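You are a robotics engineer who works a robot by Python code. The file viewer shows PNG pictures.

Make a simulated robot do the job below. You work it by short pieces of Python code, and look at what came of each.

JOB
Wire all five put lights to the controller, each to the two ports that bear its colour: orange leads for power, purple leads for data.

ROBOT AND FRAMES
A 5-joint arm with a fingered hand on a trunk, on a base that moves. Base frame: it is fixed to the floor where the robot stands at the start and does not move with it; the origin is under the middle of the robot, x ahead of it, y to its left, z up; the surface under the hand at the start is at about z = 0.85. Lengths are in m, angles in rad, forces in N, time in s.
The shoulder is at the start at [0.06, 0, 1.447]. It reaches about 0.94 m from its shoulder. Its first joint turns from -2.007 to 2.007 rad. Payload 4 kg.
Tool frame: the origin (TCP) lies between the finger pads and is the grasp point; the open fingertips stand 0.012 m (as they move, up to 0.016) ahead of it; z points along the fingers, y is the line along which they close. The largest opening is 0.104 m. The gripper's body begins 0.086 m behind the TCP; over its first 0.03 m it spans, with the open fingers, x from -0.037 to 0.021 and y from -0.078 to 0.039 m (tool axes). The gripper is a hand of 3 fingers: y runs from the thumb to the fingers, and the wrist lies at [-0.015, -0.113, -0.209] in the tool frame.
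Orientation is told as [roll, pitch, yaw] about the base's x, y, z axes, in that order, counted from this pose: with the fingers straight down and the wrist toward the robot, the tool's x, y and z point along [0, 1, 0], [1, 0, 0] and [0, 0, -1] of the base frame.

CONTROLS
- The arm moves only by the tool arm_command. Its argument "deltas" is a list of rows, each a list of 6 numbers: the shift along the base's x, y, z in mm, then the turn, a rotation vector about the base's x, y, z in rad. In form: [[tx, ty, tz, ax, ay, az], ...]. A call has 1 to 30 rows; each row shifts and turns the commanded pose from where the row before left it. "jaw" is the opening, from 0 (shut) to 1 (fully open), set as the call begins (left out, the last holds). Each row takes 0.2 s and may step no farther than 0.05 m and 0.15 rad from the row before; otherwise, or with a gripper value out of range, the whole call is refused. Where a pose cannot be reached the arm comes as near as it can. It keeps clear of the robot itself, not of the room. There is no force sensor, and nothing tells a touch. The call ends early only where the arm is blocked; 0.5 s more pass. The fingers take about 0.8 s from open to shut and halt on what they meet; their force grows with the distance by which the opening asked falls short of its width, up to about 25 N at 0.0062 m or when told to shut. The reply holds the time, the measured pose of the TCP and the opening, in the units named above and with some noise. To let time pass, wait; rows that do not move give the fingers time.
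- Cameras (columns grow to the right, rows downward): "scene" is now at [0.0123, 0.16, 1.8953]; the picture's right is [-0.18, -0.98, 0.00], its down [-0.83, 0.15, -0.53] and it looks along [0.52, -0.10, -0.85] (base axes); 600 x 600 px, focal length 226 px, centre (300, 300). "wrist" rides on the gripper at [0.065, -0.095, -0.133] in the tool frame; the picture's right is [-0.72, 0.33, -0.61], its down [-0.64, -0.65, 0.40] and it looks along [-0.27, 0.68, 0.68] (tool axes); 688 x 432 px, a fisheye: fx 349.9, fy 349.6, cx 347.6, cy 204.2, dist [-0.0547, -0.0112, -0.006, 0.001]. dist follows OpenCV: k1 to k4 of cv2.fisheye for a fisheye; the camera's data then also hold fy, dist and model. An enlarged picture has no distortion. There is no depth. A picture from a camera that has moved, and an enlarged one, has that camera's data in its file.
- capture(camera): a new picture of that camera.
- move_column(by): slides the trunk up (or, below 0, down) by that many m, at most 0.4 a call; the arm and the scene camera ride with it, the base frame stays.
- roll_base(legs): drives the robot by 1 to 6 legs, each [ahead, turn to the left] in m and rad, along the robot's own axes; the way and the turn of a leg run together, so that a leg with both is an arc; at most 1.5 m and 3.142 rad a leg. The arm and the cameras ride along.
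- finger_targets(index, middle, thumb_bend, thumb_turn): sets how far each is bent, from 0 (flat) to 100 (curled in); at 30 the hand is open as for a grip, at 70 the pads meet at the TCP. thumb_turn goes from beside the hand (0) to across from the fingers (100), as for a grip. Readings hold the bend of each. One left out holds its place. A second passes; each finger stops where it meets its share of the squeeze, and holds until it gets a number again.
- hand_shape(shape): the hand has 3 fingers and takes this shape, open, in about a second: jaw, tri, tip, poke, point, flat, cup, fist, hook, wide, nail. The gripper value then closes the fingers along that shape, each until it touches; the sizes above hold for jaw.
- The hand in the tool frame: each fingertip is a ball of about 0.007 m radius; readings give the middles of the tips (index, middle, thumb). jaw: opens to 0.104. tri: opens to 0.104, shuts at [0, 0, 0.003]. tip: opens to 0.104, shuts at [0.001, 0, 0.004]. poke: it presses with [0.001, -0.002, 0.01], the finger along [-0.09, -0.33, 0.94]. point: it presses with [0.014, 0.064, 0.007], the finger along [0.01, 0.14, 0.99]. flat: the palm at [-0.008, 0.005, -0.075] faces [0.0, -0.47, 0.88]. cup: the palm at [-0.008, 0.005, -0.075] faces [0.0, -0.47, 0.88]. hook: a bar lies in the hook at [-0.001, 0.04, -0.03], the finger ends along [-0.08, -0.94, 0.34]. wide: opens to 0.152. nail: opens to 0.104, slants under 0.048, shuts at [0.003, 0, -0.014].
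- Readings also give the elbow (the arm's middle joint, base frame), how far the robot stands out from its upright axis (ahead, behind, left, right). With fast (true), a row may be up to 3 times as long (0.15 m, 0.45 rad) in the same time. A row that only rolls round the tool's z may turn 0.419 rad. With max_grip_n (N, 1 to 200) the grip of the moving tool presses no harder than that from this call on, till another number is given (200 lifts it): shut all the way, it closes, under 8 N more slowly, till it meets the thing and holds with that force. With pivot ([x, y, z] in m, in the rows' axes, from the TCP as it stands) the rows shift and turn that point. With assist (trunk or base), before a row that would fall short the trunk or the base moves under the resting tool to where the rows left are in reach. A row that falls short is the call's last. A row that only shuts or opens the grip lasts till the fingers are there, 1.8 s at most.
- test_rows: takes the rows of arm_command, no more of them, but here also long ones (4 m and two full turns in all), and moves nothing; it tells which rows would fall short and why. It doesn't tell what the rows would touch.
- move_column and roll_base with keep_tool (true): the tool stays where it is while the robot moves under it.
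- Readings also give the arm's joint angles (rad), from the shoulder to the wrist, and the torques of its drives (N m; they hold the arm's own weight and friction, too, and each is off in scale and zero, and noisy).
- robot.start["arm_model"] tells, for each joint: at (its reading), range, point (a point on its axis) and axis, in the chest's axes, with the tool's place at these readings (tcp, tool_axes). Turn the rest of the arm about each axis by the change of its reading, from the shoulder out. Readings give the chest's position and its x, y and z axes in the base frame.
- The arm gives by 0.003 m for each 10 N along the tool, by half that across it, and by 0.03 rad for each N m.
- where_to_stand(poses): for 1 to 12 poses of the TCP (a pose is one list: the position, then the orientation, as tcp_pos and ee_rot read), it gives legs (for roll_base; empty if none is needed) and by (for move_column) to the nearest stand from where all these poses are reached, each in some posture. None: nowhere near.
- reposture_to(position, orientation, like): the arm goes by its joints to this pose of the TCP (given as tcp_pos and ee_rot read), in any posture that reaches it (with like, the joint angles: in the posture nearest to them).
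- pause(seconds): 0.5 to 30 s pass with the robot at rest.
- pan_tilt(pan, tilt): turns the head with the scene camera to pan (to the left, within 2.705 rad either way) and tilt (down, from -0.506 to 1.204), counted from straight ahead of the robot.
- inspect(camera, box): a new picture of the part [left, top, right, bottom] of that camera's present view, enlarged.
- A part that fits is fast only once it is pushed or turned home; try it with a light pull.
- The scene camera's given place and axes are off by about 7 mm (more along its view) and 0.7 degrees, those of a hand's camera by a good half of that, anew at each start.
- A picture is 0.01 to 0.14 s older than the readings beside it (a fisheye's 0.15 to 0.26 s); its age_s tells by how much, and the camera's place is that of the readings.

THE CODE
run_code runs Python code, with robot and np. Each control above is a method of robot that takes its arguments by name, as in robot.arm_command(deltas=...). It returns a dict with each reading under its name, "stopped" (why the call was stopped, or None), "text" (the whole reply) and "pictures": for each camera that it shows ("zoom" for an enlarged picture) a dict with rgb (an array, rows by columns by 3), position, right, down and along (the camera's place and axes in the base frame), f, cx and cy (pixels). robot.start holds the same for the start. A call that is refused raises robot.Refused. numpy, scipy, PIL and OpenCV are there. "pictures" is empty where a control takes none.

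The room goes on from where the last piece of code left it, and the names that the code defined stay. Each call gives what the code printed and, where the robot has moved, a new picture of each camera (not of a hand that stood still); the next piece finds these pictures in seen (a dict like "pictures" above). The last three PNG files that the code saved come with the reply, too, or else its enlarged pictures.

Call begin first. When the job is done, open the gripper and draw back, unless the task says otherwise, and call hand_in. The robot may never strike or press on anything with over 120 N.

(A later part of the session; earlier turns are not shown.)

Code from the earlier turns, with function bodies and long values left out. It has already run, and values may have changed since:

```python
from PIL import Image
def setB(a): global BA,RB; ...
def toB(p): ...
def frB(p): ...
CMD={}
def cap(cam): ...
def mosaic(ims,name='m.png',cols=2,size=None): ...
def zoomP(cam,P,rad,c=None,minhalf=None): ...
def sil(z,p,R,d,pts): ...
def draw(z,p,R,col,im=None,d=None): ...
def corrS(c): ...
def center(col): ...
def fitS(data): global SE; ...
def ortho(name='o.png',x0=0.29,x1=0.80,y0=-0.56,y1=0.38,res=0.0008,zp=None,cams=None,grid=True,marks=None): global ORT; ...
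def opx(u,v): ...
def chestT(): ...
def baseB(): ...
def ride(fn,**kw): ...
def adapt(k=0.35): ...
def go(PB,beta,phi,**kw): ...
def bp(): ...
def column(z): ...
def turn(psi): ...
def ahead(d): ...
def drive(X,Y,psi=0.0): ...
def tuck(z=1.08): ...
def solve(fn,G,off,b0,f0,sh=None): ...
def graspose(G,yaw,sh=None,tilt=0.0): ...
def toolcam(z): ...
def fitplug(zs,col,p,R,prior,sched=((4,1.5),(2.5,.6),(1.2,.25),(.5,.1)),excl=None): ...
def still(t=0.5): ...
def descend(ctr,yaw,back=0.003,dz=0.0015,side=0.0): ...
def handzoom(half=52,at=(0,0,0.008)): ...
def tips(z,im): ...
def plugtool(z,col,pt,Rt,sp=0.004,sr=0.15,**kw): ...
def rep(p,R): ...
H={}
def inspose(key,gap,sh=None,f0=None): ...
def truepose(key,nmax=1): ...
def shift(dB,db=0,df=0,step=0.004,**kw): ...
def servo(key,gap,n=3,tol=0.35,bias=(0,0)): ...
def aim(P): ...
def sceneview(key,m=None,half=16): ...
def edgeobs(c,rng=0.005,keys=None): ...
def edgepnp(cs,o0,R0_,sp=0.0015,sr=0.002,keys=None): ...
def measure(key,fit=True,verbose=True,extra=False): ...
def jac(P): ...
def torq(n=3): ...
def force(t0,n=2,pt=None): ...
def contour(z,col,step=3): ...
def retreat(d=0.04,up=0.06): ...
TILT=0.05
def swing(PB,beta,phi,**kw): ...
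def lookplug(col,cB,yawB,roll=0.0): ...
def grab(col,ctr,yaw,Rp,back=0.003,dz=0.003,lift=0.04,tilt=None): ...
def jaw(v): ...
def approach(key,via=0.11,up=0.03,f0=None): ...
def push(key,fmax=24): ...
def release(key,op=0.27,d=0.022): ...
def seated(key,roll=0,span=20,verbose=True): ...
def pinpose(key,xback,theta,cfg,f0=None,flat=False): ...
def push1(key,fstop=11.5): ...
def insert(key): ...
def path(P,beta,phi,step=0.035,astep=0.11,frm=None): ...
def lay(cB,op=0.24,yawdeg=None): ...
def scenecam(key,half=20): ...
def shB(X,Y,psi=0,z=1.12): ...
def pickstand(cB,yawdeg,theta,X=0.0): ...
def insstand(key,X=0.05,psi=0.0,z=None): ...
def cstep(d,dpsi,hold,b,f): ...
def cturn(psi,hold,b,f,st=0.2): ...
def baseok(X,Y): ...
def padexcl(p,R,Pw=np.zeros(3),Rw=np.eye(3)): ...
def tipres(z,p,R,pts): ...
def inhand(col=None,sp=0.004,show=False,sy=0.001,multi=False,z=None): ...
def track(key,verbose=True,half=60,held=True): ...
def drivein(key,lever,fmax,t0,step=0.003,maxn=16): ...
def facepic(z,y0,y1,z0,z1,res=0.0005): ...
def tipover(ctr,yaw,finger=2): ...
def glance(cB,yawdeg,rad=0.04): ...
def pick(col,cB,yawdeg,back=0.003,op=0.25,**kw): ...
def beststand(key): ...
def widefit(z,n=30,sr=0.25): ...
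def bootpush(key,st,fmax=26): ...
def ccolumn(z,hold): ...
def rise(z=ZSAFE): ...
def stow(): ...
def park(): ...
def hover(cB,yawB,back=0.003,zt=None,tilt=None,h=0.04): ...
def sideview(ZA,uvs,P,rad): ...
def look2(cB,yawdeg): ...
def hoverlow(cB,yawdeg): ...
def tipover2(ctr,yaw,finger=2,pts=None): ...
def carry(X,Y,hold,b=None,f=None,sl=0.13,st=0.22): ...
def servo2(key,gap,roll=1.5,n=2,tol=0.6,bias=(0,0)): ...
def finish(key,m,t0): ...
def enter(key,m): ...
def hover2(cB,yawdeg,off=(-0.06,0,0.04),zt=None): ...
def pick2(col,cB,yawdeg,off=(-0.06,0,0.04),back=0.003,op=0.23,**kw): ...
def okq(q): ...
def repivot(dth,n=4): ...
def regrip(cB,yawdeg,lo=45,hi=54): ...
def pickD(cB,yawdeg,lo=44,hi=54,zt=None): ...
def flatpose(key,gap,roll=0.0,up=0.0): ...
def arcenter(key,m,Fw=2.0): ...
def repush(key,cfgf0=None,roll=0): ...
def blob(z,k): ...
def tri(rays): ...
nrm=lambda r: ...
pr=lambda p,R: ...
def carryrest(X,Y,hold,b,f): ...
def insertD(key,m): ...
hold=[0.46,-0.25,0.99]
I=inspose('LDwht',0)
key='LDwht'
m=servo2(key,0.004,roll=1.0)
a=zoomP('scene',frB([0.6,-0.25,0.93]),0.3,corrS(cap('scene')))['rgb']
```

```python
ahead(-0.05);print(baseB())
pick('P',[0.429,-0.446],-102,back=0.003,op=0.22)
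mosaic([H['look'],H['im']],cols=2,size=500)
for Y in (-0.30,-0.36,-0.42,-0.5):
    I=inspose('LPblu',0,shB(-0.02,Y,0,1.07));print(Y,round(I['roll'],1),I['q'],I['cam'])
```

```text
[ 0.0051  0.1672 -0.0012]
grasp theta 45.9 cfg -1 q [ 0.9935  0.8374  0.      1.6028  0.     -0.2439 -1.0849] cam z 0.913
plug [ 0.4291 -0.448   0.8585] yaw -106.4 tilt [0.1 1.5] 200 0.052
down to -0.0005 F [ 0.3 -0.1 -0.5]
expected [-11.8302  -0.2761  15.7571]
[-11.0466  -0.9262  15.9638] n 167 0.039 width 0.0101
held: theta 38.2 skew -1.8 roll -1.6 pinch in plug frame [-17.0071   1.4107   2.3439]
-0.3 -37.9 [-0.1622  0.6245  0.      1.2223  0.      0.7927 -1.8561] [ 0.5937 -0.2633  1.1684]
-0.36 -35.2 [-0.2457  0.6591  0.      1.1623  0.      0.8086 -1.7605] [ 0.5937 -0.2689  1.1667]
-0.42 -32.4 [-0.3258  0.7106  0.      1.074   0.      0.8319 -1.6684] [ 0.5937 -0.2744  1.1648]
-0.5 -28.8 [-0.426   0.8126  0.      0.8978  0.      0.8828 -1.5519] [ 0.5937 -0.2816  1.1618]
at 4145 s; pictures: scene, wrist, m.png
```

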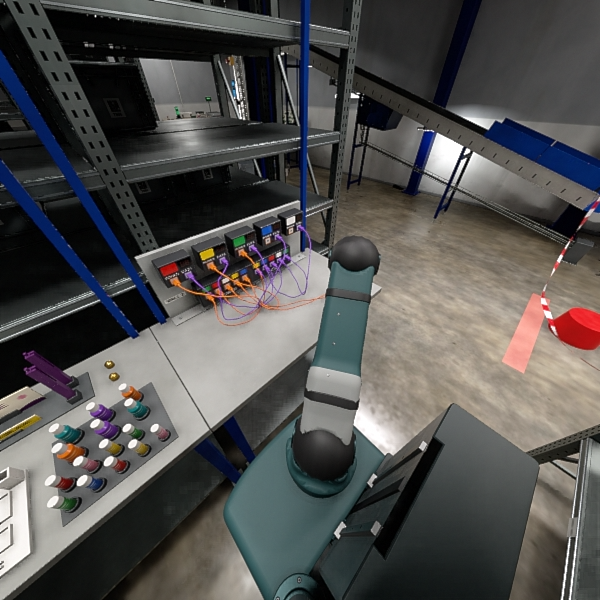

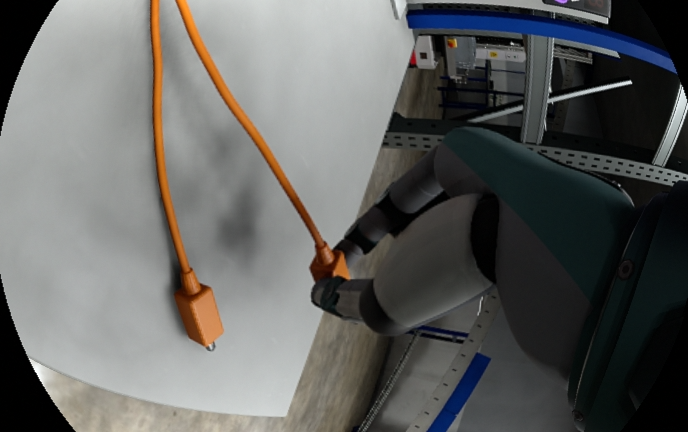

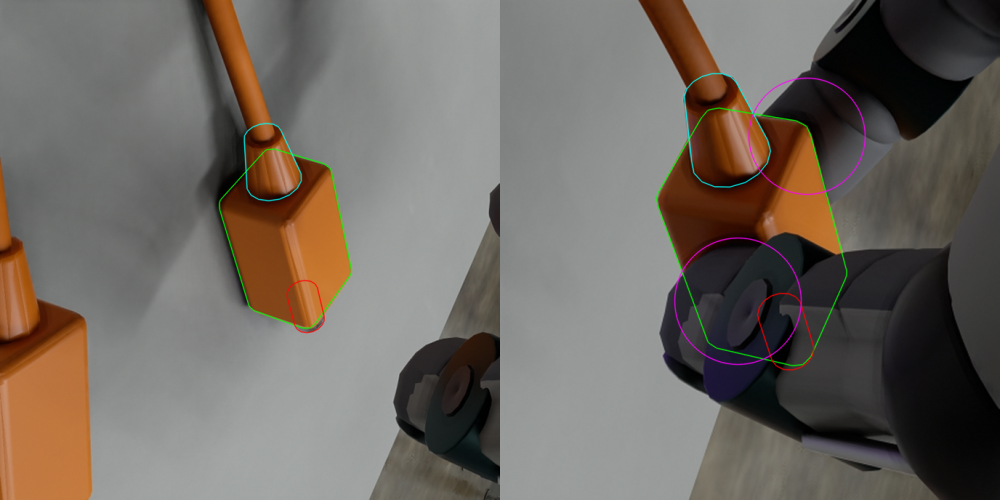

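```python
hold=[0.44,-0.35,0.94]
go([0.435,-0.41,0.93],*bp(),step=0.012);go(hold,0.6,-1.05,step=0.015)
for _ in range(2):cstep(-0.055,0,hold,0.6,-1.05)
carry(-0.105,-0.33,hold,0.6,-1.05,sl=0.09,st=0.16)
inhand(show=True)
aim(frB([0.6,-0.2,0.93]));still()
```

```text
resync [-3.5539  3.9476 -0.52  ]
base [-0.1067 -0.3294  0.0011]
[-11.6097  -0.9984  15.7758] n 143 0.026 width 0.0099
held: theta 37.1 skew -1.3 roll -0.1 pinch in plug frame [-17.2584   0.5596   2.489 ]
at 4220 s; pictures: scene, wrist, 5852_zoom.png
```

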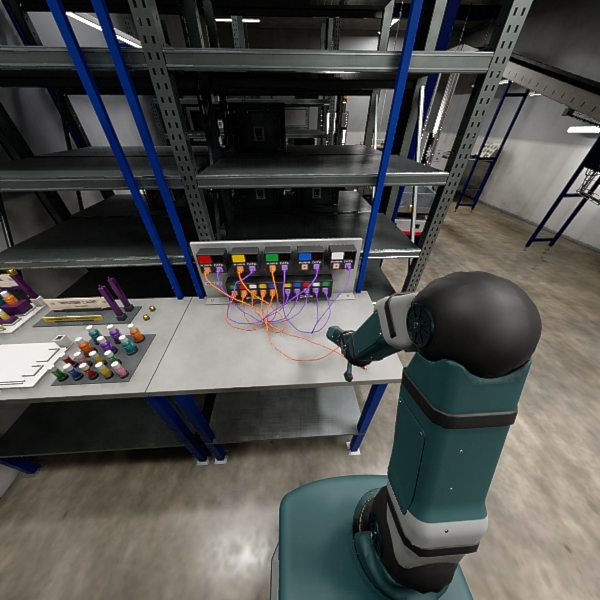

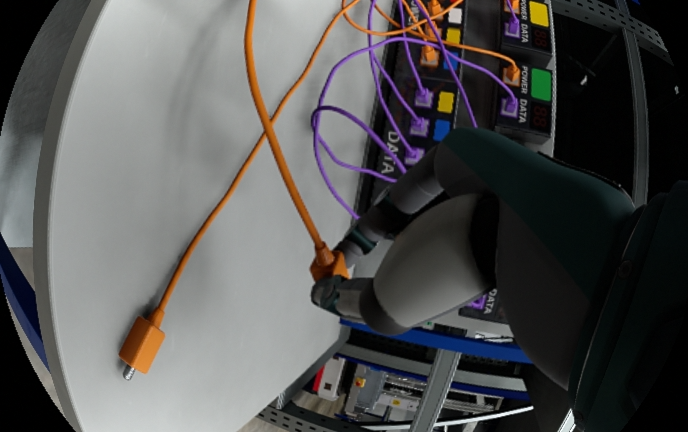

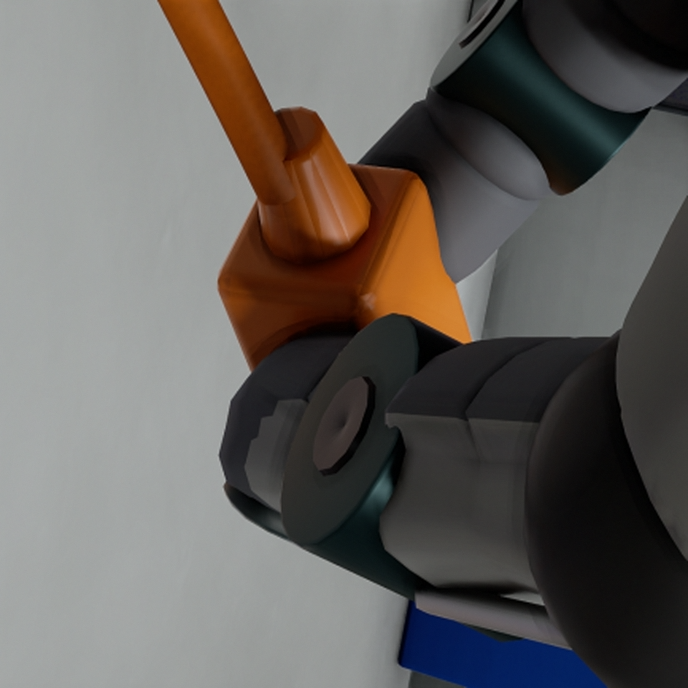

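```python
key='LPblu'
go([0.45,-0.29,1.02],0.6,-1.3,step=0.015);go([0.47,-0.25,1.10],0.7,-1.6,step=0.015)
ride(robot.roll_base,legs=[[0.085,0]]);print(baseB(),toB(CMD['p']));inhand(show=True)
approach(key,via=0.075,up=0.015)
m=servo(key,0.003,tol=0.5,n=2);rep(H['pt'],H['Rt'])
Image.fromarray(H['im']).save('v.png')
```

```text
[-0.0221 -0.33    0.0012] [ 0.5549 -0.2502  1.0998]
[-11.6991  -1.008   15.8762] n 151 0.035 width 0.0081
held: theta 36.2 skew -1.0 roll -1.6 pinch in plug frame [-18.0267   0.3949   2.2775]
roll -35.7 e 0.0 q [-0.2013  0.6624  0.      1.1509  0.      0.8394 -1.7716] cam [ 0.5946 -0.263   1.1699]
tip [-14.4   -0.46  -0.48] front [-23.9   -0.45  -0.43] rpy [-35.9   0.4  -0.1] edges 70 0.51 fit 150 off [-1.9 -0.3 -0.7]
tip [-2.83  0.34 -0.4 ] front [-12.33   0.36  -0.34] rpy [-36.    0.3  -0.1] edges 70 0.47 fit 158 off [-1.7  0.1 -0.9]
held: theta 36.5 skew -1.1 roll -1.3 pinch in plug frame [-17.9693   0.1363   2.1569]
at 4233 s; pictures: scene, wrist, v.png
```

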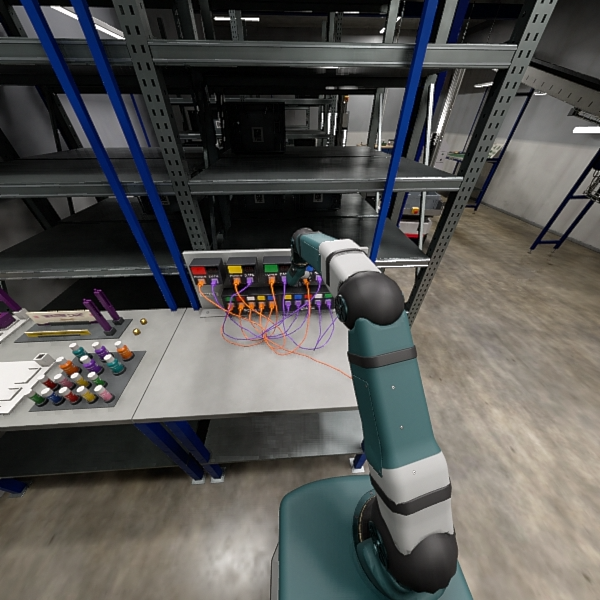

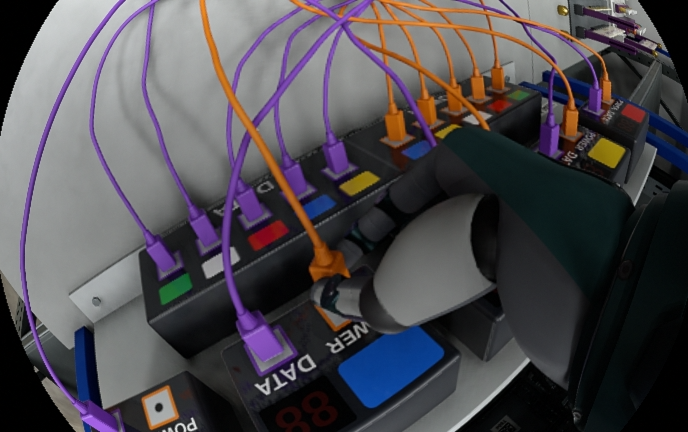

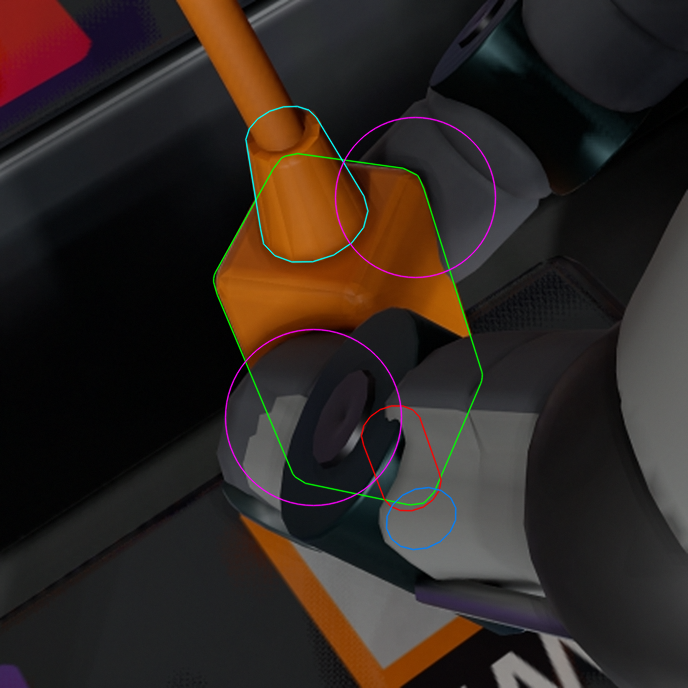

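```python
a=zoomP('scene',frB([0.62,-0.09,0.89]),0.12,corrS(cap('scene')),minhalf=22)['rgb'];Image.fromarray(a).save('c.png')
print(insertD(key,m))
```

```text
[ 0.  -0.3  0.9] [ 1.  -0.4  0.8] [ 2.4 -0.7  0.5] 
tip [ 2.    0.06 -0.26] front [-7.49  0.14  0.05] rpy [-36.    1.9  -0.5] edges 68 0.54 fit 158 off [-2.1  0.3 -0.5]
2.5 [0. 0.] F [ 4.7 -1.3  0.6]   x -6.5 rpy [-35.9   1.9  -1. ] n 138
2.5 [-0.  -0.5] F [ 6.7 -0.8 -0.1]   x -5.54 rpy [-35.5   1.1  -1.8] n 150
2.5 [-0.4 -0.3] F [ 9.8 -1.4 -0. ]   x -4.3 rpy [-35.5   0.9  -1.4] n 140
2.5 [-0.4 -0. ] F [ 8.1 -1.4  0.6]   x -1.33 rpy [-35.6   1.1  -0.9] n 134
2.5 [-0.  -0.3] F [12.1 -1.3  1.1]   x 0.1 rpy [-36.    0.2  -0.4] n 134
pull [-2.6 -0.4 -0.6]   x 0.43 rpy [-37.2  -1.9   0.5] n 121
LPblu SEAT front [0.06 0.08 0.01] rpy [-37.3  -0.9   0.8] n 183 0.04 edges 78
True
at 4259 s; pictures: scene, wrist, c.png, m.png
```

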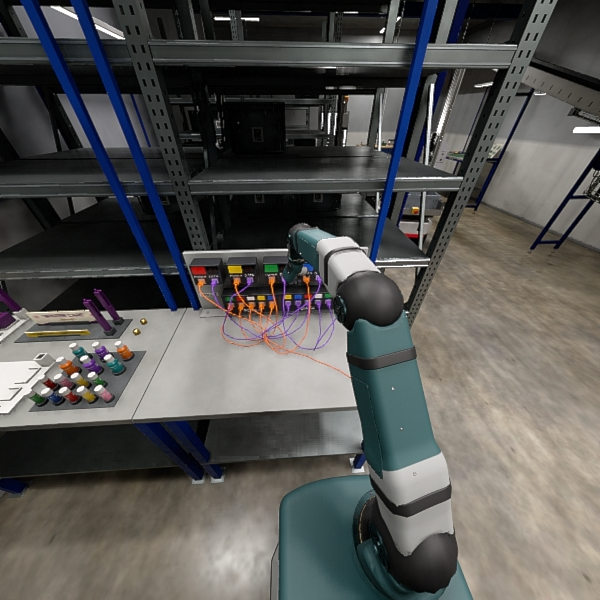

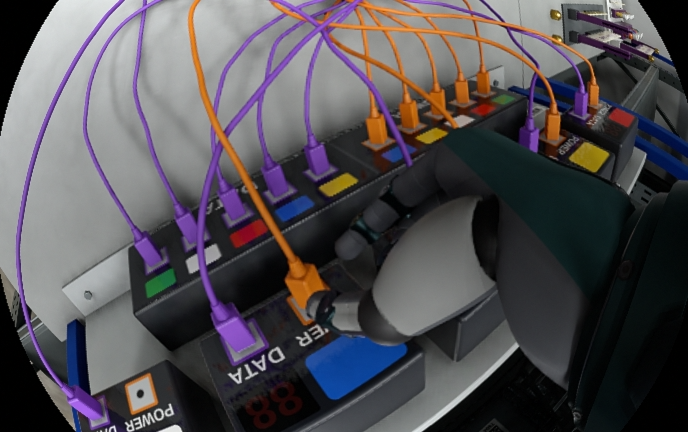

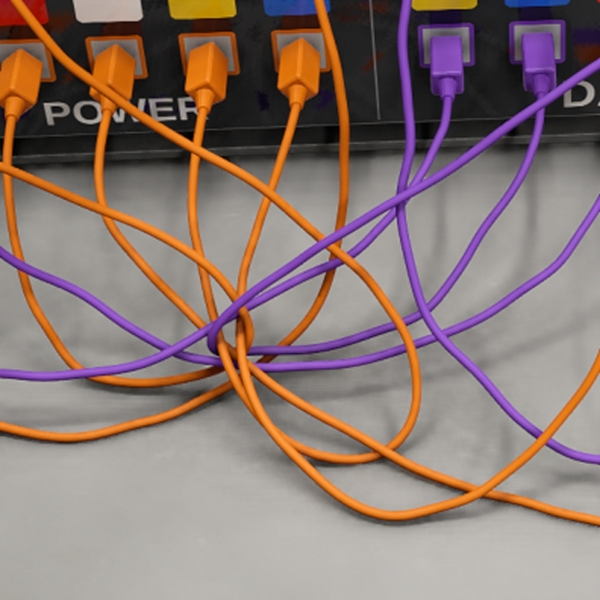

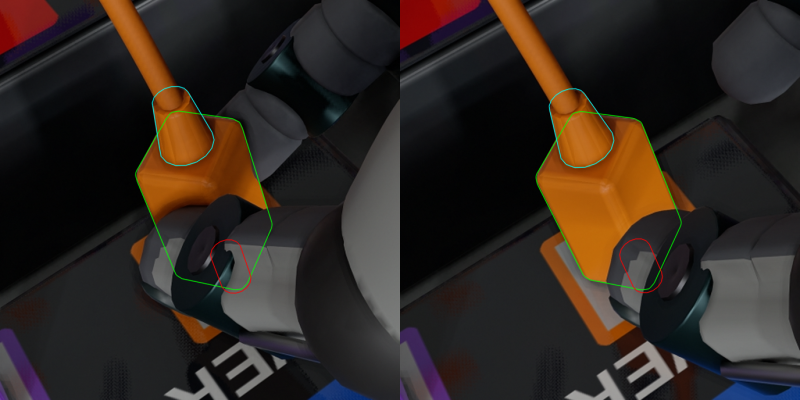

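```python
retreat(0.04,0.03);park();ortho()
```

```text
at 4270 s; pictures: scene, wrist, o.png
```

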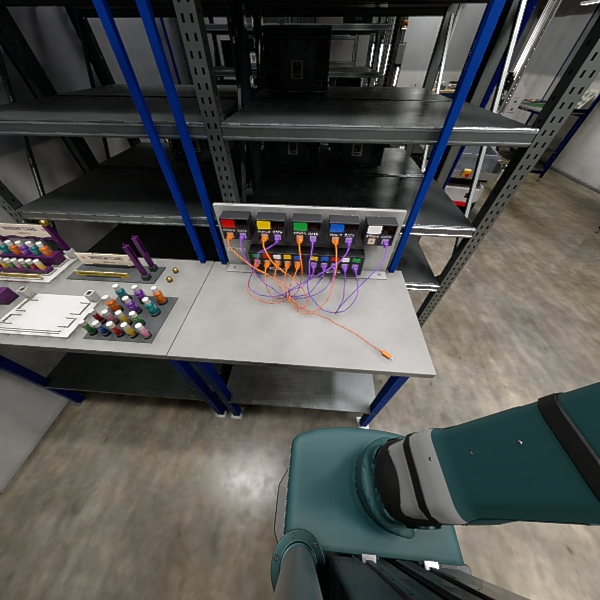

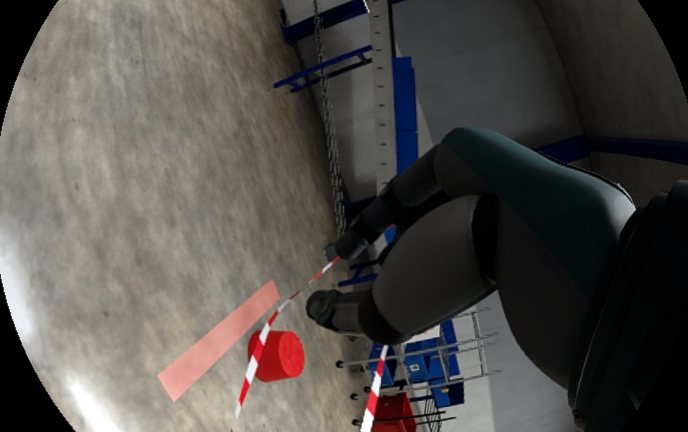

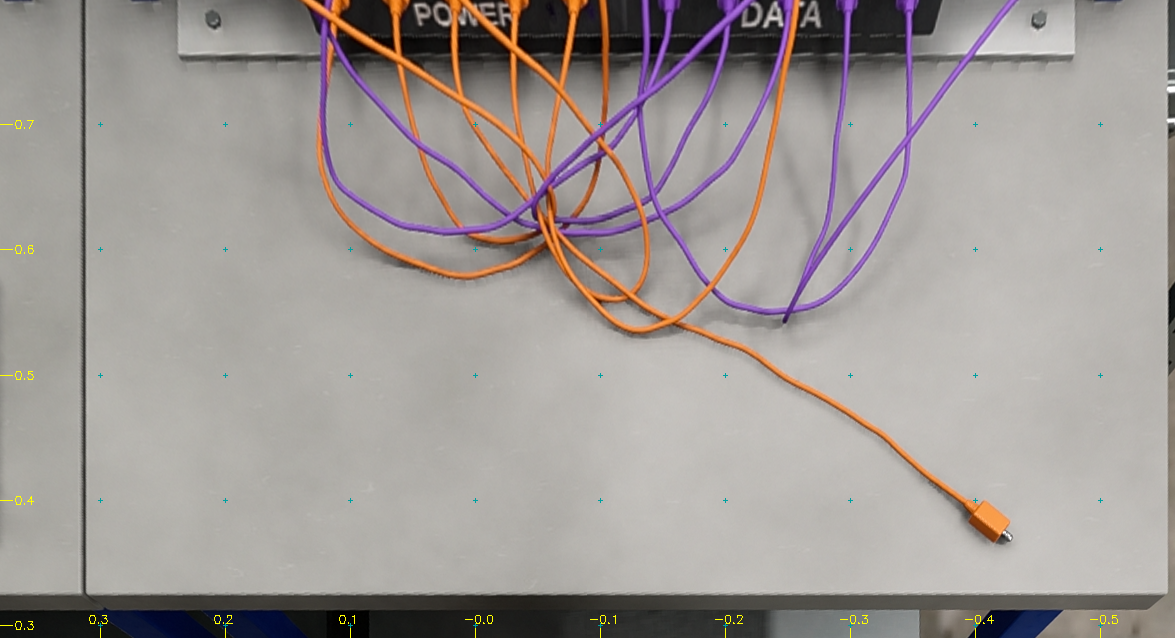

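```python
stow();drive(0.054,0.2,0.0)
cB=np.array([0.383,-0.409])
pick('P',cB,-128,back=0.003,op=0.23,lift=0.015);ims=[H['look'],H['im']]
def th():
    u=H['Rt'][:,0];return np.degrees(np.arctan2(u[2],abs(u[0])))
for k in range(3):
    if th()>33:break
    yw=np.degrees(np.arctan2(*(RB.T@CMD['R']@H['Rt'][:,0])[[1,0]]));yw=min(yw+13,-107);cB=np.array([0.40,-0.41])
    lay(cB,op=0.24,yawdeg=yw);hoverlow(cB,yw)
    ctr,yaw,im,Rp,i=lookplug('P',cB,np.radians(yw));H['nref']=0;assert i['n']>140
    grab('P',ctr,yaw,Rp,0.003,lift=0.015);ims+=[im,H['im']]
mosaic(ims,cols=4,size=350)
```

```text
base [0.0547 0.2031 0.012 ] [-0.0215, 0.208, 0.384] [-0.0222, 0.2092, 1.07]
grasp theta 21.4 cfg -1 q [ 1.1528  0.776   0.      1.5578  0.      0.1198 -0.6123] cam z 0.969
plug [ 0.3818 -0.4104  0.8578] yaw -129.1 tilt [-0.2  1.7] 201 0.049
down to -0.0005 F [-0.2 -0.2 -1.7]
expected [-15.0159  -0.2722  11.6692]
[-15.8811  -2.7354  12.1745] n 158 0.028 width 0.0092
held: theta 19.7 skew 0.3 roll -1.5 pinch in plug frame [-18.61     0.4913   2.4856]
lay rpy [ -12.9   -1.4 -116.7] 1.0569273852516026 -0.7919175625048696
laid at 0.003
grasp theta 33.1 cfg -1 q [ 1.1169  0.768   0.      1.6358  0.     -0.0602 -0.8666] cam z 0.944
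plug [ 0.395  -0.4134  0.8578] yaw -136.0 tilt [0.1 0.8] 244 0.024
down to -0.0005 F [-0.6  0.1 -0.9]
expected [-15.8702  -0.2761   9.8774]
[-16.4647  -2.4818  10.4826] n 165 0.026 width 0.0088
held: theta 13.9 skew -0.0 roll -2.5 pinch in plug frame [-18.0027   0.3104   1.8932]
lay rpy [ -12.5   -1.7 -123.9] 1.1161709225685146 -0.6368686745570051
laid at 0.003
grasp theta 25.0 cfg -1 q [ 1.1259  0.7856  0.      1.5548  0.      0.0829 -0.6967] cam z 0.961
plug [ 0.3954 -0.4104  0.8577] yaw -138.7 tilt [-0.5  0.4] 242 0.03
down to -0.0005 F [ 0.2 -0.2 -0.3]
expected [-16.0761  -0.2694   9.412 ]
[-14.8958   0.0954   8.5347] n 158 0.033 width 0.011
held: theta 10.9 skew 0.3 roll 0.1 pinch in plug frame [-16.9538  -0.0074   2.1057]
lay rpy [ -15.9   -2.3 -126.5] 1.1470099071429012 -0.5740381839724059
laid at 0.003
grasp theta 22.7 cfg -1 q [ 1.1289  0.7915  0.      1.5331  0.      0.1186 -0.6433] cam z 0.966
plug [ 0.395  -0.4086  0.8586] yaw -138.5 tilt [-0.5  1.2] 234 0.029
down to -0.0005 F [-0.1  0.2  0.1]
expected [-16.0613  -0.2685   9.4582]
[-16.0971  -2.2991   9.9478] n 151 0.03 width 0.0111
held: theta 11.6 skew -0.5 roll -2.6 pinch in plug frame [-18.1066   0.3215   2.9005]
at 4381 s; pictures: scene, wrist, m.png
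```

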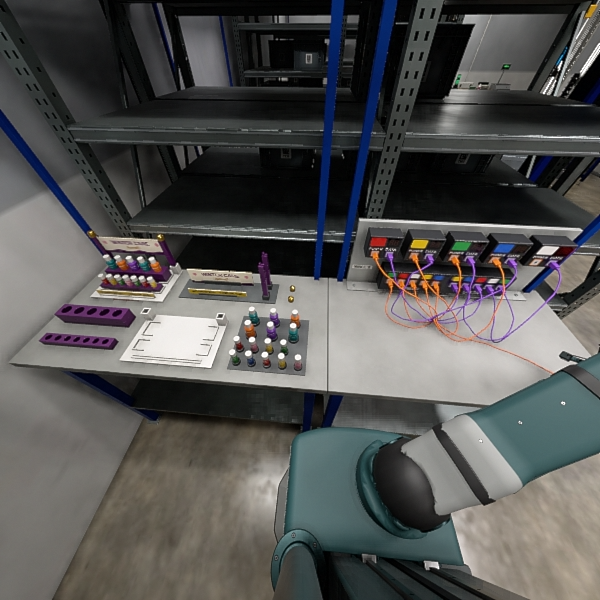

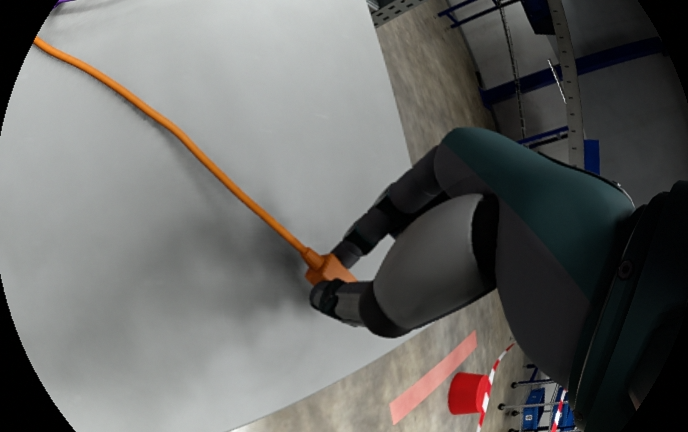

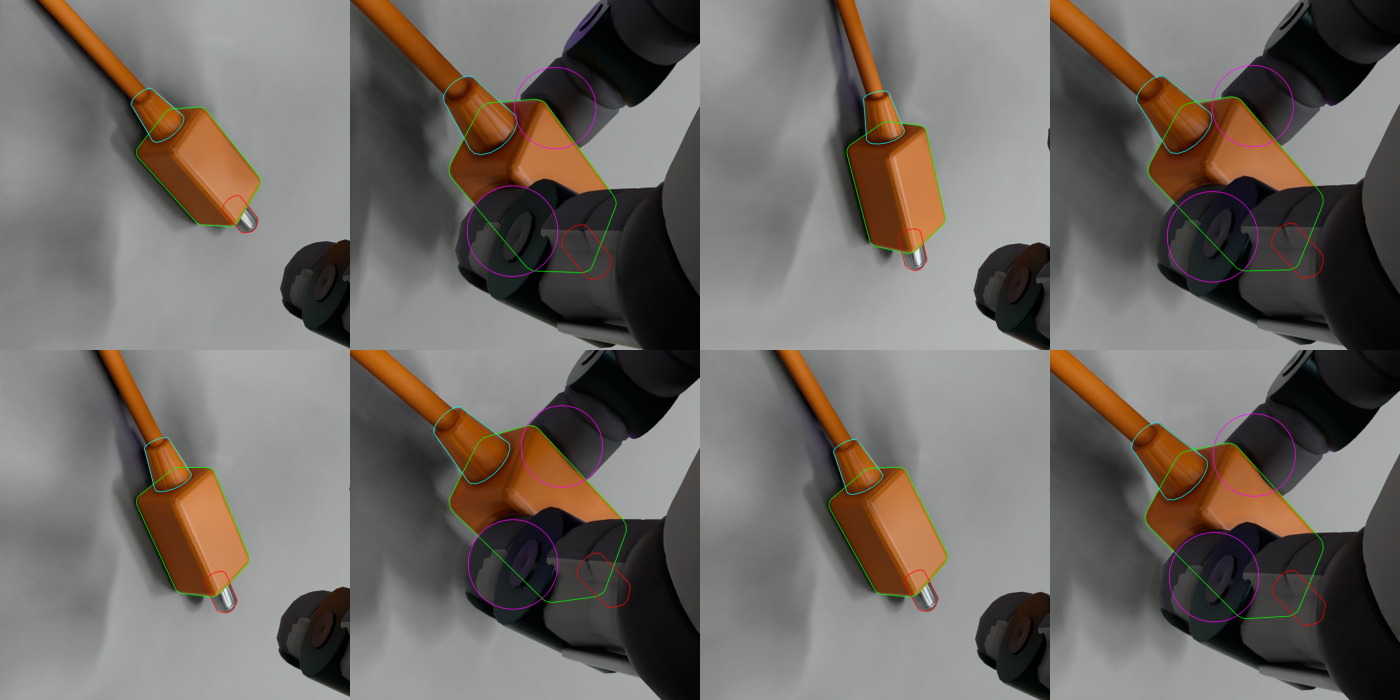

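```python
b,f=bp();go([0.43,-0.435,0.885],b,f,step=0.01);go([0.475,-0.455,0.885],b,f,step=0.01)
cB=np.array([0.475,-0.452]);lay(cB,op=0.24,yawdeg=-121);hoverlow(cB,-112)
ctr,yaw,im,Rp,i=lookplug('P',cB,np.radians(-115));H['nref']=0;Image.fromarray(im).save('a.png')
g=graspose(ctr,yaw,tilt=TILT);print(g['theta'])
```

```text
lay rpy [ -14.2   -2.  -122. ] 1.1606012266417214 -0.6000949851448988
laid at 0.001
grasp theta 33.2 cfg -1 q [ 1.0524  0.9448  0.      1.2859  0.      0.1121 -0.8682] cam z 0.943
plug [ 0.4723 -0.4508  0.8576] yaw -123.4 tilt [-0.2  1.1] 225 0.037
21.31323649662244
at 4399 s; pictures: scene, wrist, a.png
```

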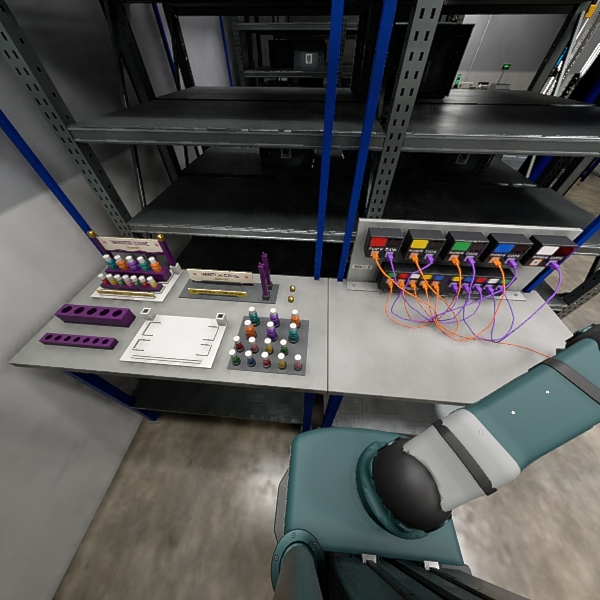

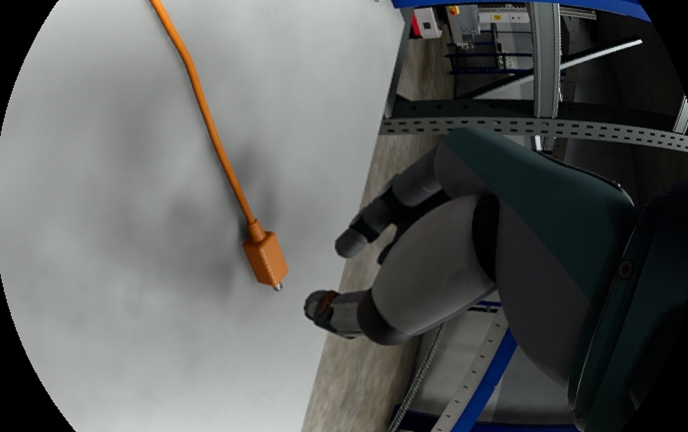

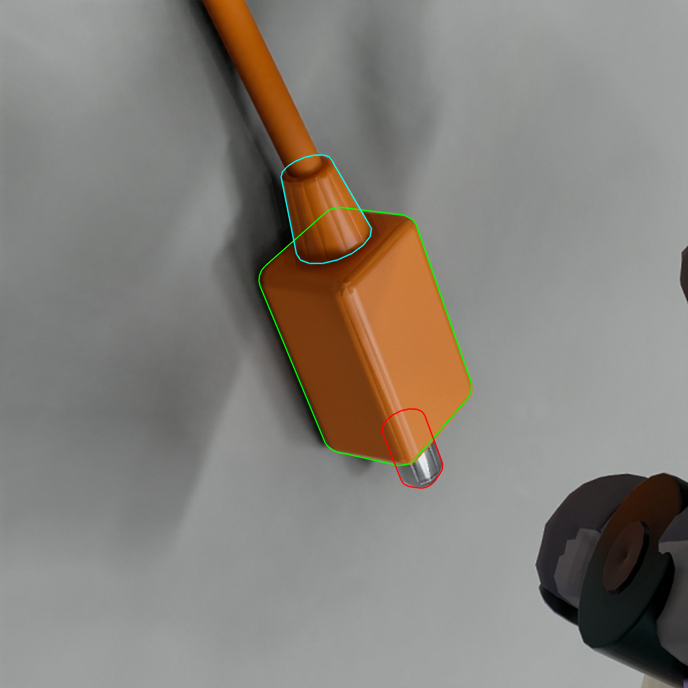

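```python
grab('P',ctr,yaw,Rp,0.003,lift=0.015)
b,f=bp();go([0.49,-0.458,0.88],b,f,step=0.01)
cB=np.array([0.485,-0.455]);lay(cB,op=0.24,yawdeg=-107);hoverlow(cB,-108)
ctr,yaw,im,Rp,i=lookplug('P',cB,np.radians(-109));H['nref']=0;Image.fromarray(im).save('a.png')
g=graspose(ctr,yaw,tilt=TILT);print(g['theta'])
if g['theta']>29:grab('P',ctr,yaw,Rp,0.003,lift=0.025)
```

```text
down to -0.0005 F [-0.3  0.2 -0.4]
expected [-14.9446  -0.2731  11.7907]
[-14.8721   0.5065  11.6654] n 148 0.023 width 0.014
held: theta 21.6 skew -0.8 roll -0.4 pinch in plug frame [-18.0255   0.2595   2.9292]
lay rpy [ -17.    -1.5 -108.1] 1.078997291732719 -0.9076525007670405
laid at 0.003
grasp theta 38.1 cfg -1 q [ 1.039   0.9508  0.      1.3053  0.      0.0329 -0.9576] cam z 0.932
plug [ 0.4821 -0.4549  0.8583] yaw -113.9 tilt [-0.4  1.2] 205 0.05
30.67609221295947
down to -0.0005 F [ 0.2  0.2 -0.6]
expected [-13.3465  -0.2721  14.1423]
[-13.8239  -1.5237  14.0961] n 161 0.024 width 0.0113
held: theta 30.0 skew 0.1 roll -2.6 pinch in plug frame [-17.8769  -0.0031   2.3291]
at 4436 s; pictures: scene, wrist, a.png
```

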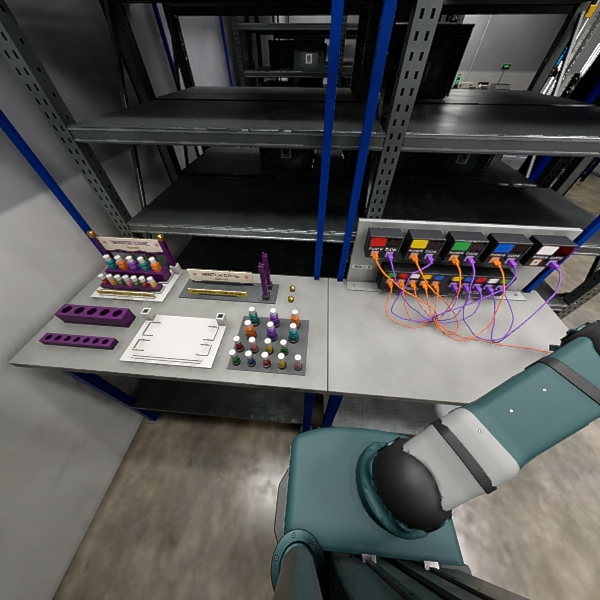

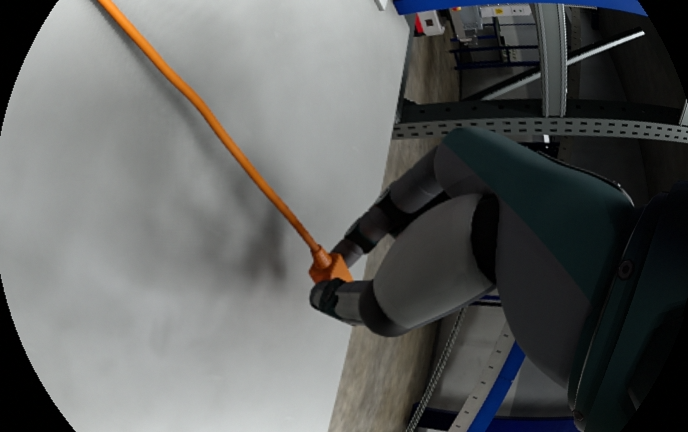

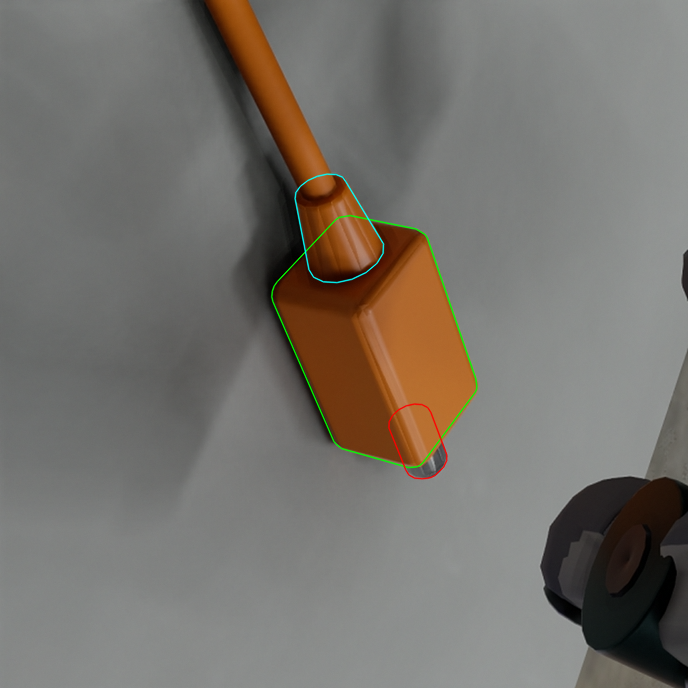

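```python
hold=[0.44,-0.325,0.935]
go([0.46,-0.42,0.92],*bp(),step=0.012);go(hold,0.65,-0.95,step=0.015)
for _ in range(3):cstep(-0.053,0,hold,0.65,-0.95)
carry(-0.105,-0.305,hold,0.65,-0.95,sl=0.09,st=0.16)
inhand(show=True)
aim(frB([0.6,-0.2,0.93]));still()
I=inspose('LPwht',0,shB(0.0,-0.305,0,1.07));print(round(I['roll'],1),I['q'],I['cam'],I['b'],I['f'])
```

```text
base [-0.1029 -0.3042  0.0019]
[-14.7534  -1.2448  14.521 ] n 141 0.028 width 0.0121
held: theta 29.2 skew -0.7 roll 0.3 pinch in plug frame [-18.9958  -0.0383   2.4   ]
-42.0 [ 0.0297  0.6115  0.      1.219   0.      0.9179 -1.935 ] [ 0.6021 -0.3778  1.1823] 1.177530583667144 -1.9349528181282685
at 4509 s; pictures: scene, wrist, 6257_zoom.png
```

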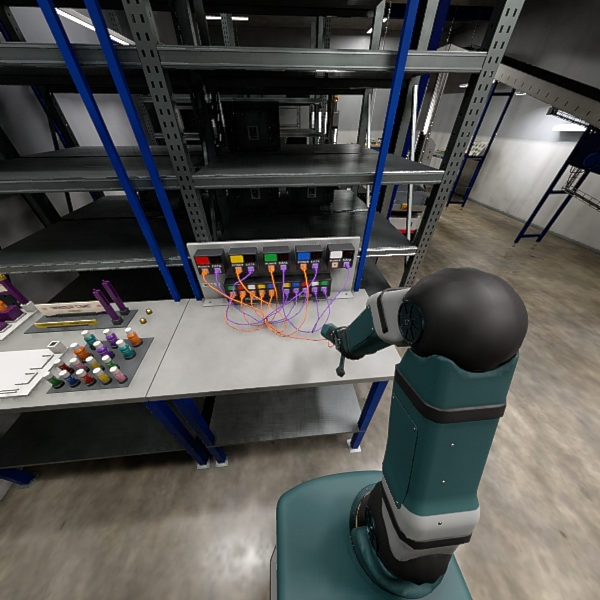

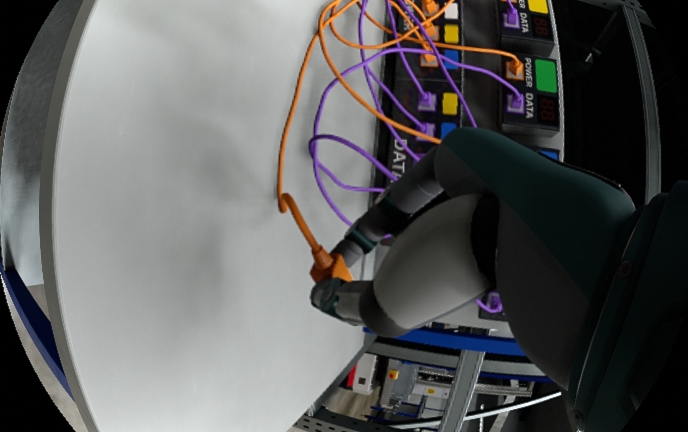

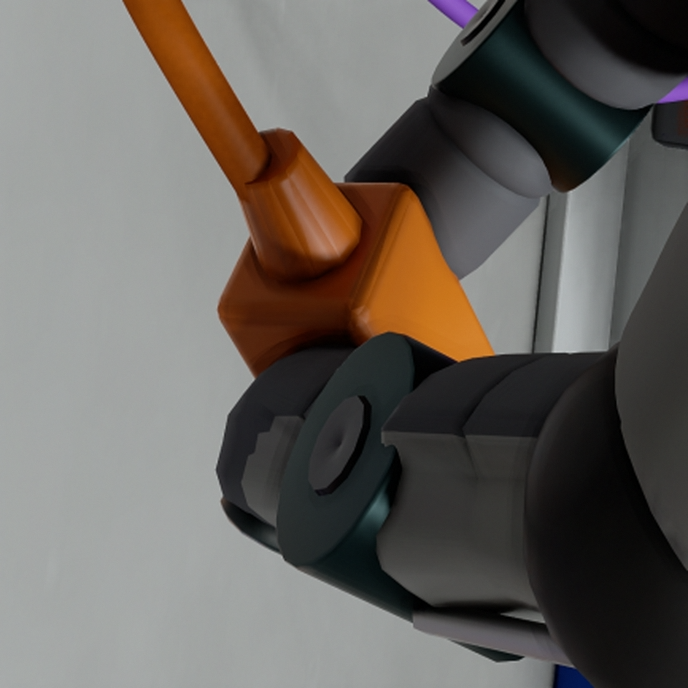

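```python
key='LPwht';ims=[]
go([0.45,-0.30,1.02],0.7,-1.3,step=0.015);go([0.47,-0.29,1.085],0.85,-1.65,step=0.015)
ride(robot.roll_base,legs=[[0.10,0]]);print(baseB(),toB(CMD['p']));inhand(show=True);ims.append(cap('wrist')['rgb'])
I=inspose(key,0.07);go(toB(I['P'])+[0,0.02,0.015],I['b'],I['f'],step=0.012);inhand(show=True);ims.append(cap('wrist')['rgb'])
I=inspose(key,0.045);go(toB(I['P']),I['b'],I['f'],step=0.01);inhand(show=True);ims.append(cap('wrist')['rgb'])
I=inspose(key,0.02);go(toB(I['P']),I['b'],I['f'],step=0.008)
m=servo(key,0.003,tol=0.5,n=2);rep(H['pt'],H['Rt']);ims.append(cap('wrist')['rgb'])
Image.fromarray(np.vstack([np.hstack(ims[:2]),np.hstack(ims[-2:])])).save('m.png');Image.fromarray(H['im']).save('v.png')
a=zoomP('scene',frB([0.62,-0.15,0.92]),0.25,corrS(cap('scene')))['rgb'];Image.fromarray(a).save('c.png')
```

```text
[-0.0034 -0.3042  0.0034] [ 0.5691 -0.2896  1.0863]
[-14.6809  -1.5415  14.2895] n 150 0.029 width 0.0121
held: theta 28.7 skew -1.6 roll 0.1 pinch in plug frame [-18.8025  -0.044    2.415 ]
[-14.5383  -1.4334  14.5566] n 144 0.026 width 0.0121
held: theta 29.5 skew -1.5 roll -0.4 pinch in plug frame [-18.8379  -0.1012   2.4628]
[-14.6183  -1.5792  14.6609] n 142 0.027 width 0.0121
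held: theta 29.6 skew -2.1 roll 0.4 pinch in plug frame [-18.966   -0.187    2.4814]
tip [-11.87  -1.12  -3.69] front [-21.37  -0.88  -3.45] rpy [-42.    1.5  -1.4] edges 37 0.4 fit 149 off [-1.   0.1 -2.1]
tip [-2.75 -0.75 -1.02] front [-12.25  -0.59  -0.86] rpy [-42.5   1.   -1. ] edges 26 0.49 fit 149 off [-0.7 -0.2 -2.6]
tip [-2.99 -0.42 -0.5 ] front [-12.47   0.01  -0.08] rpy [-42.7   2.6  -2.6] edges 27 0.46 fit 148 off [-0.5  0.3 -2.4]
held: theta 35.3 skew -2.3 roll -0.4 pinch in plug frame [-18.8087  -0.0711   2.5685]
at 4528 s; pictures: scene, wrist, m.png, v.png, c.png
```

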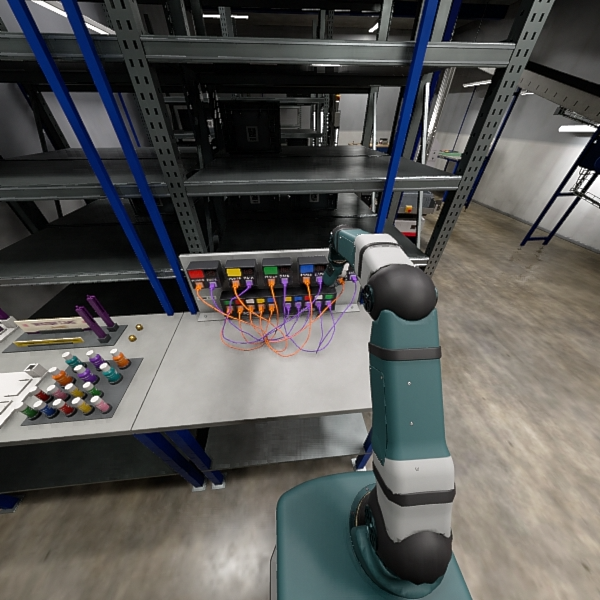

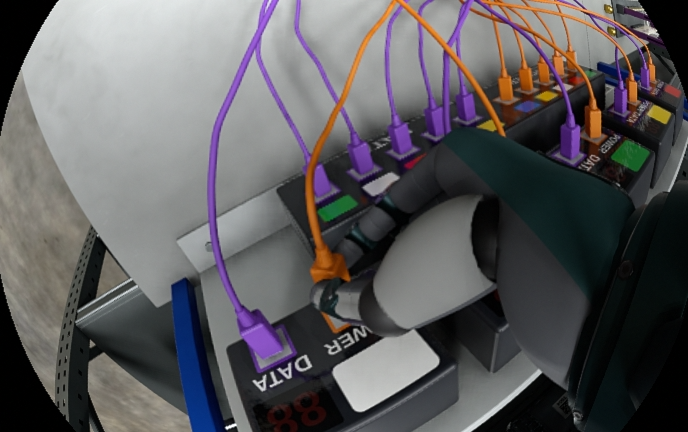

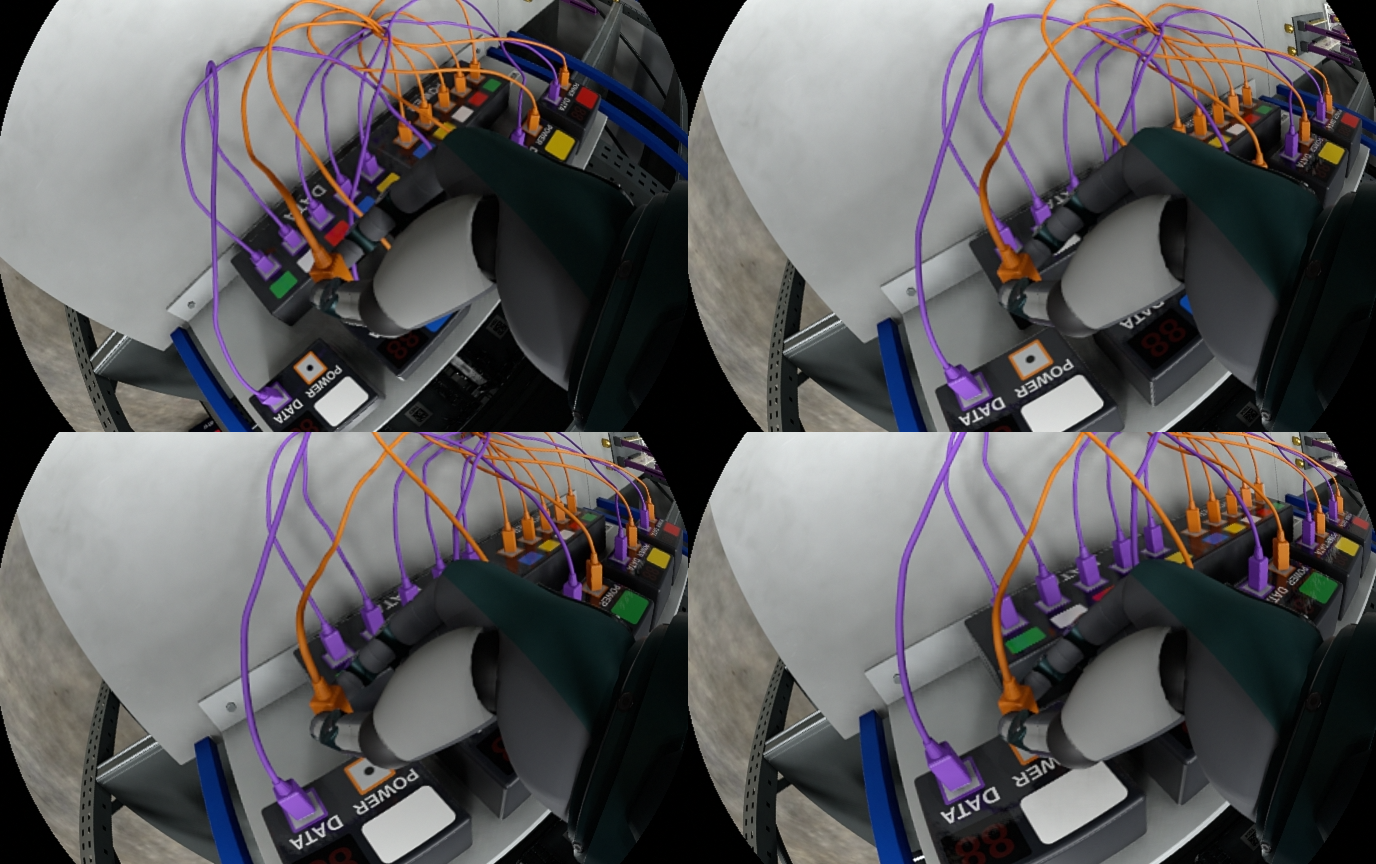

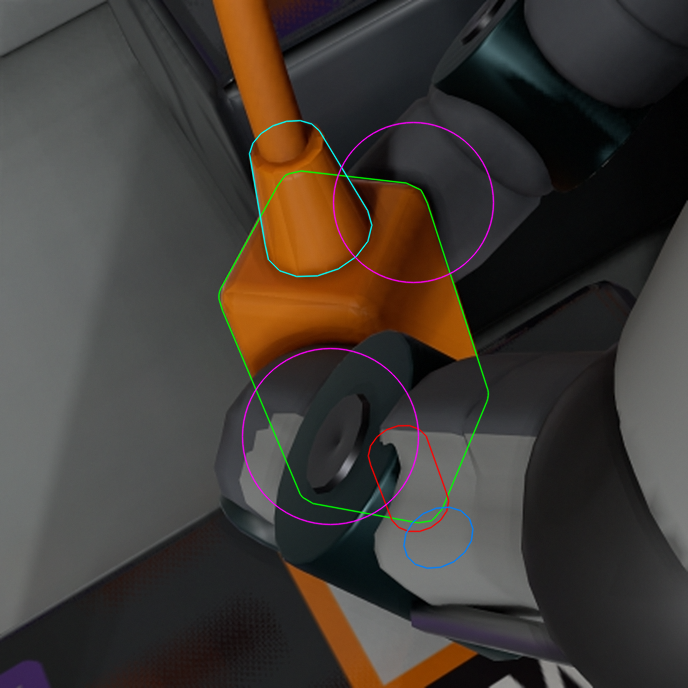

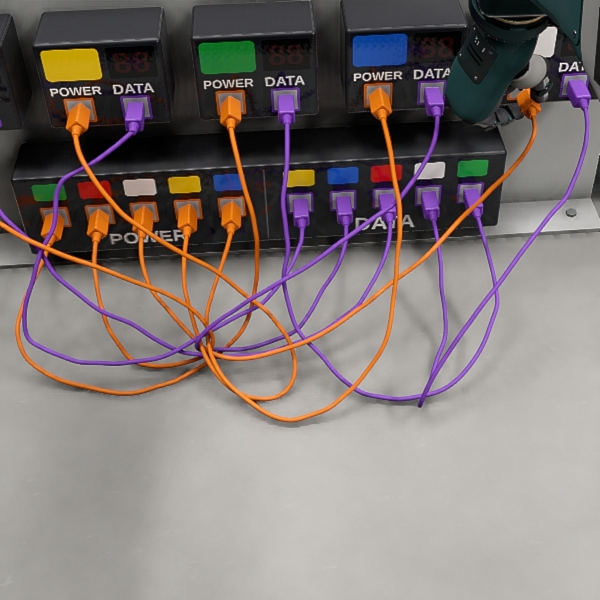

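```python
m=measure(key);print(insertD(key,m))
```

```text
tip [-3.18 -1.26 -1.25] front [-12.63  -0.57  -0.57] rpy [-42.6   4.1  -4.2] edges 28 0.48 fit 153 off [-0.4  0.3 -2.4]
[-0.1  0.   0.1] [ 0.4 -0.5  0.1] [ 1.2 -0.8  0.3] [ 2.4 -0.9  0. ] 
tip [ 2.2   0.05 -0.34] front [-7.19  0.89  0.81] rpy [-42.6   6.9  -5.1] edges 29 0.52 fit 159 off [-1.4  0.8 -1.9]
[ 3.5 -1.6 -0.1] [ 4.1 -1.8 -0.2] [ 4.9 -1.9 -0.9] 
tip [ 4.22  0.16 -0.91] front [-5.27  0.21 -0.59] rpy [-42.5   2.   -0.3] edges 27 0.6 fit 153 off [-2.8  1.1 -1.2]
2.5 [0. 0.] F [ 7.3 -2.2 -0.5]   x -5.02 rpy [-42.6   1.3  -0.3] n 129
2.5 [-0.  -0.3] F [10.5 -2.8 -0.8]   x -3.69 rpy [-41.2  -0.4  -1. ] n 140
2.5 [-0.  0.] F [ 8.4 -2.6 -0.6]   x 0.12 rpy [-41.9   0.6  -0.7] n 116
2.5 [-0. -0.] F [11.2 -2.2  0.8]   x -0.06 rpy [-41.3   0.2  -0. ] n 126
pull [-3.5  0.4 -1.6]   x 0.37 rpy [-44.3  -2.1   0.6] n 135
LPwht SEAT front [-0.15  0.01 -0.01] rpy [-44.1  -0.8   0.8] n 188 0.043 edges 42
True
at 4560 s; pictures: scene, wrist, m.png
```

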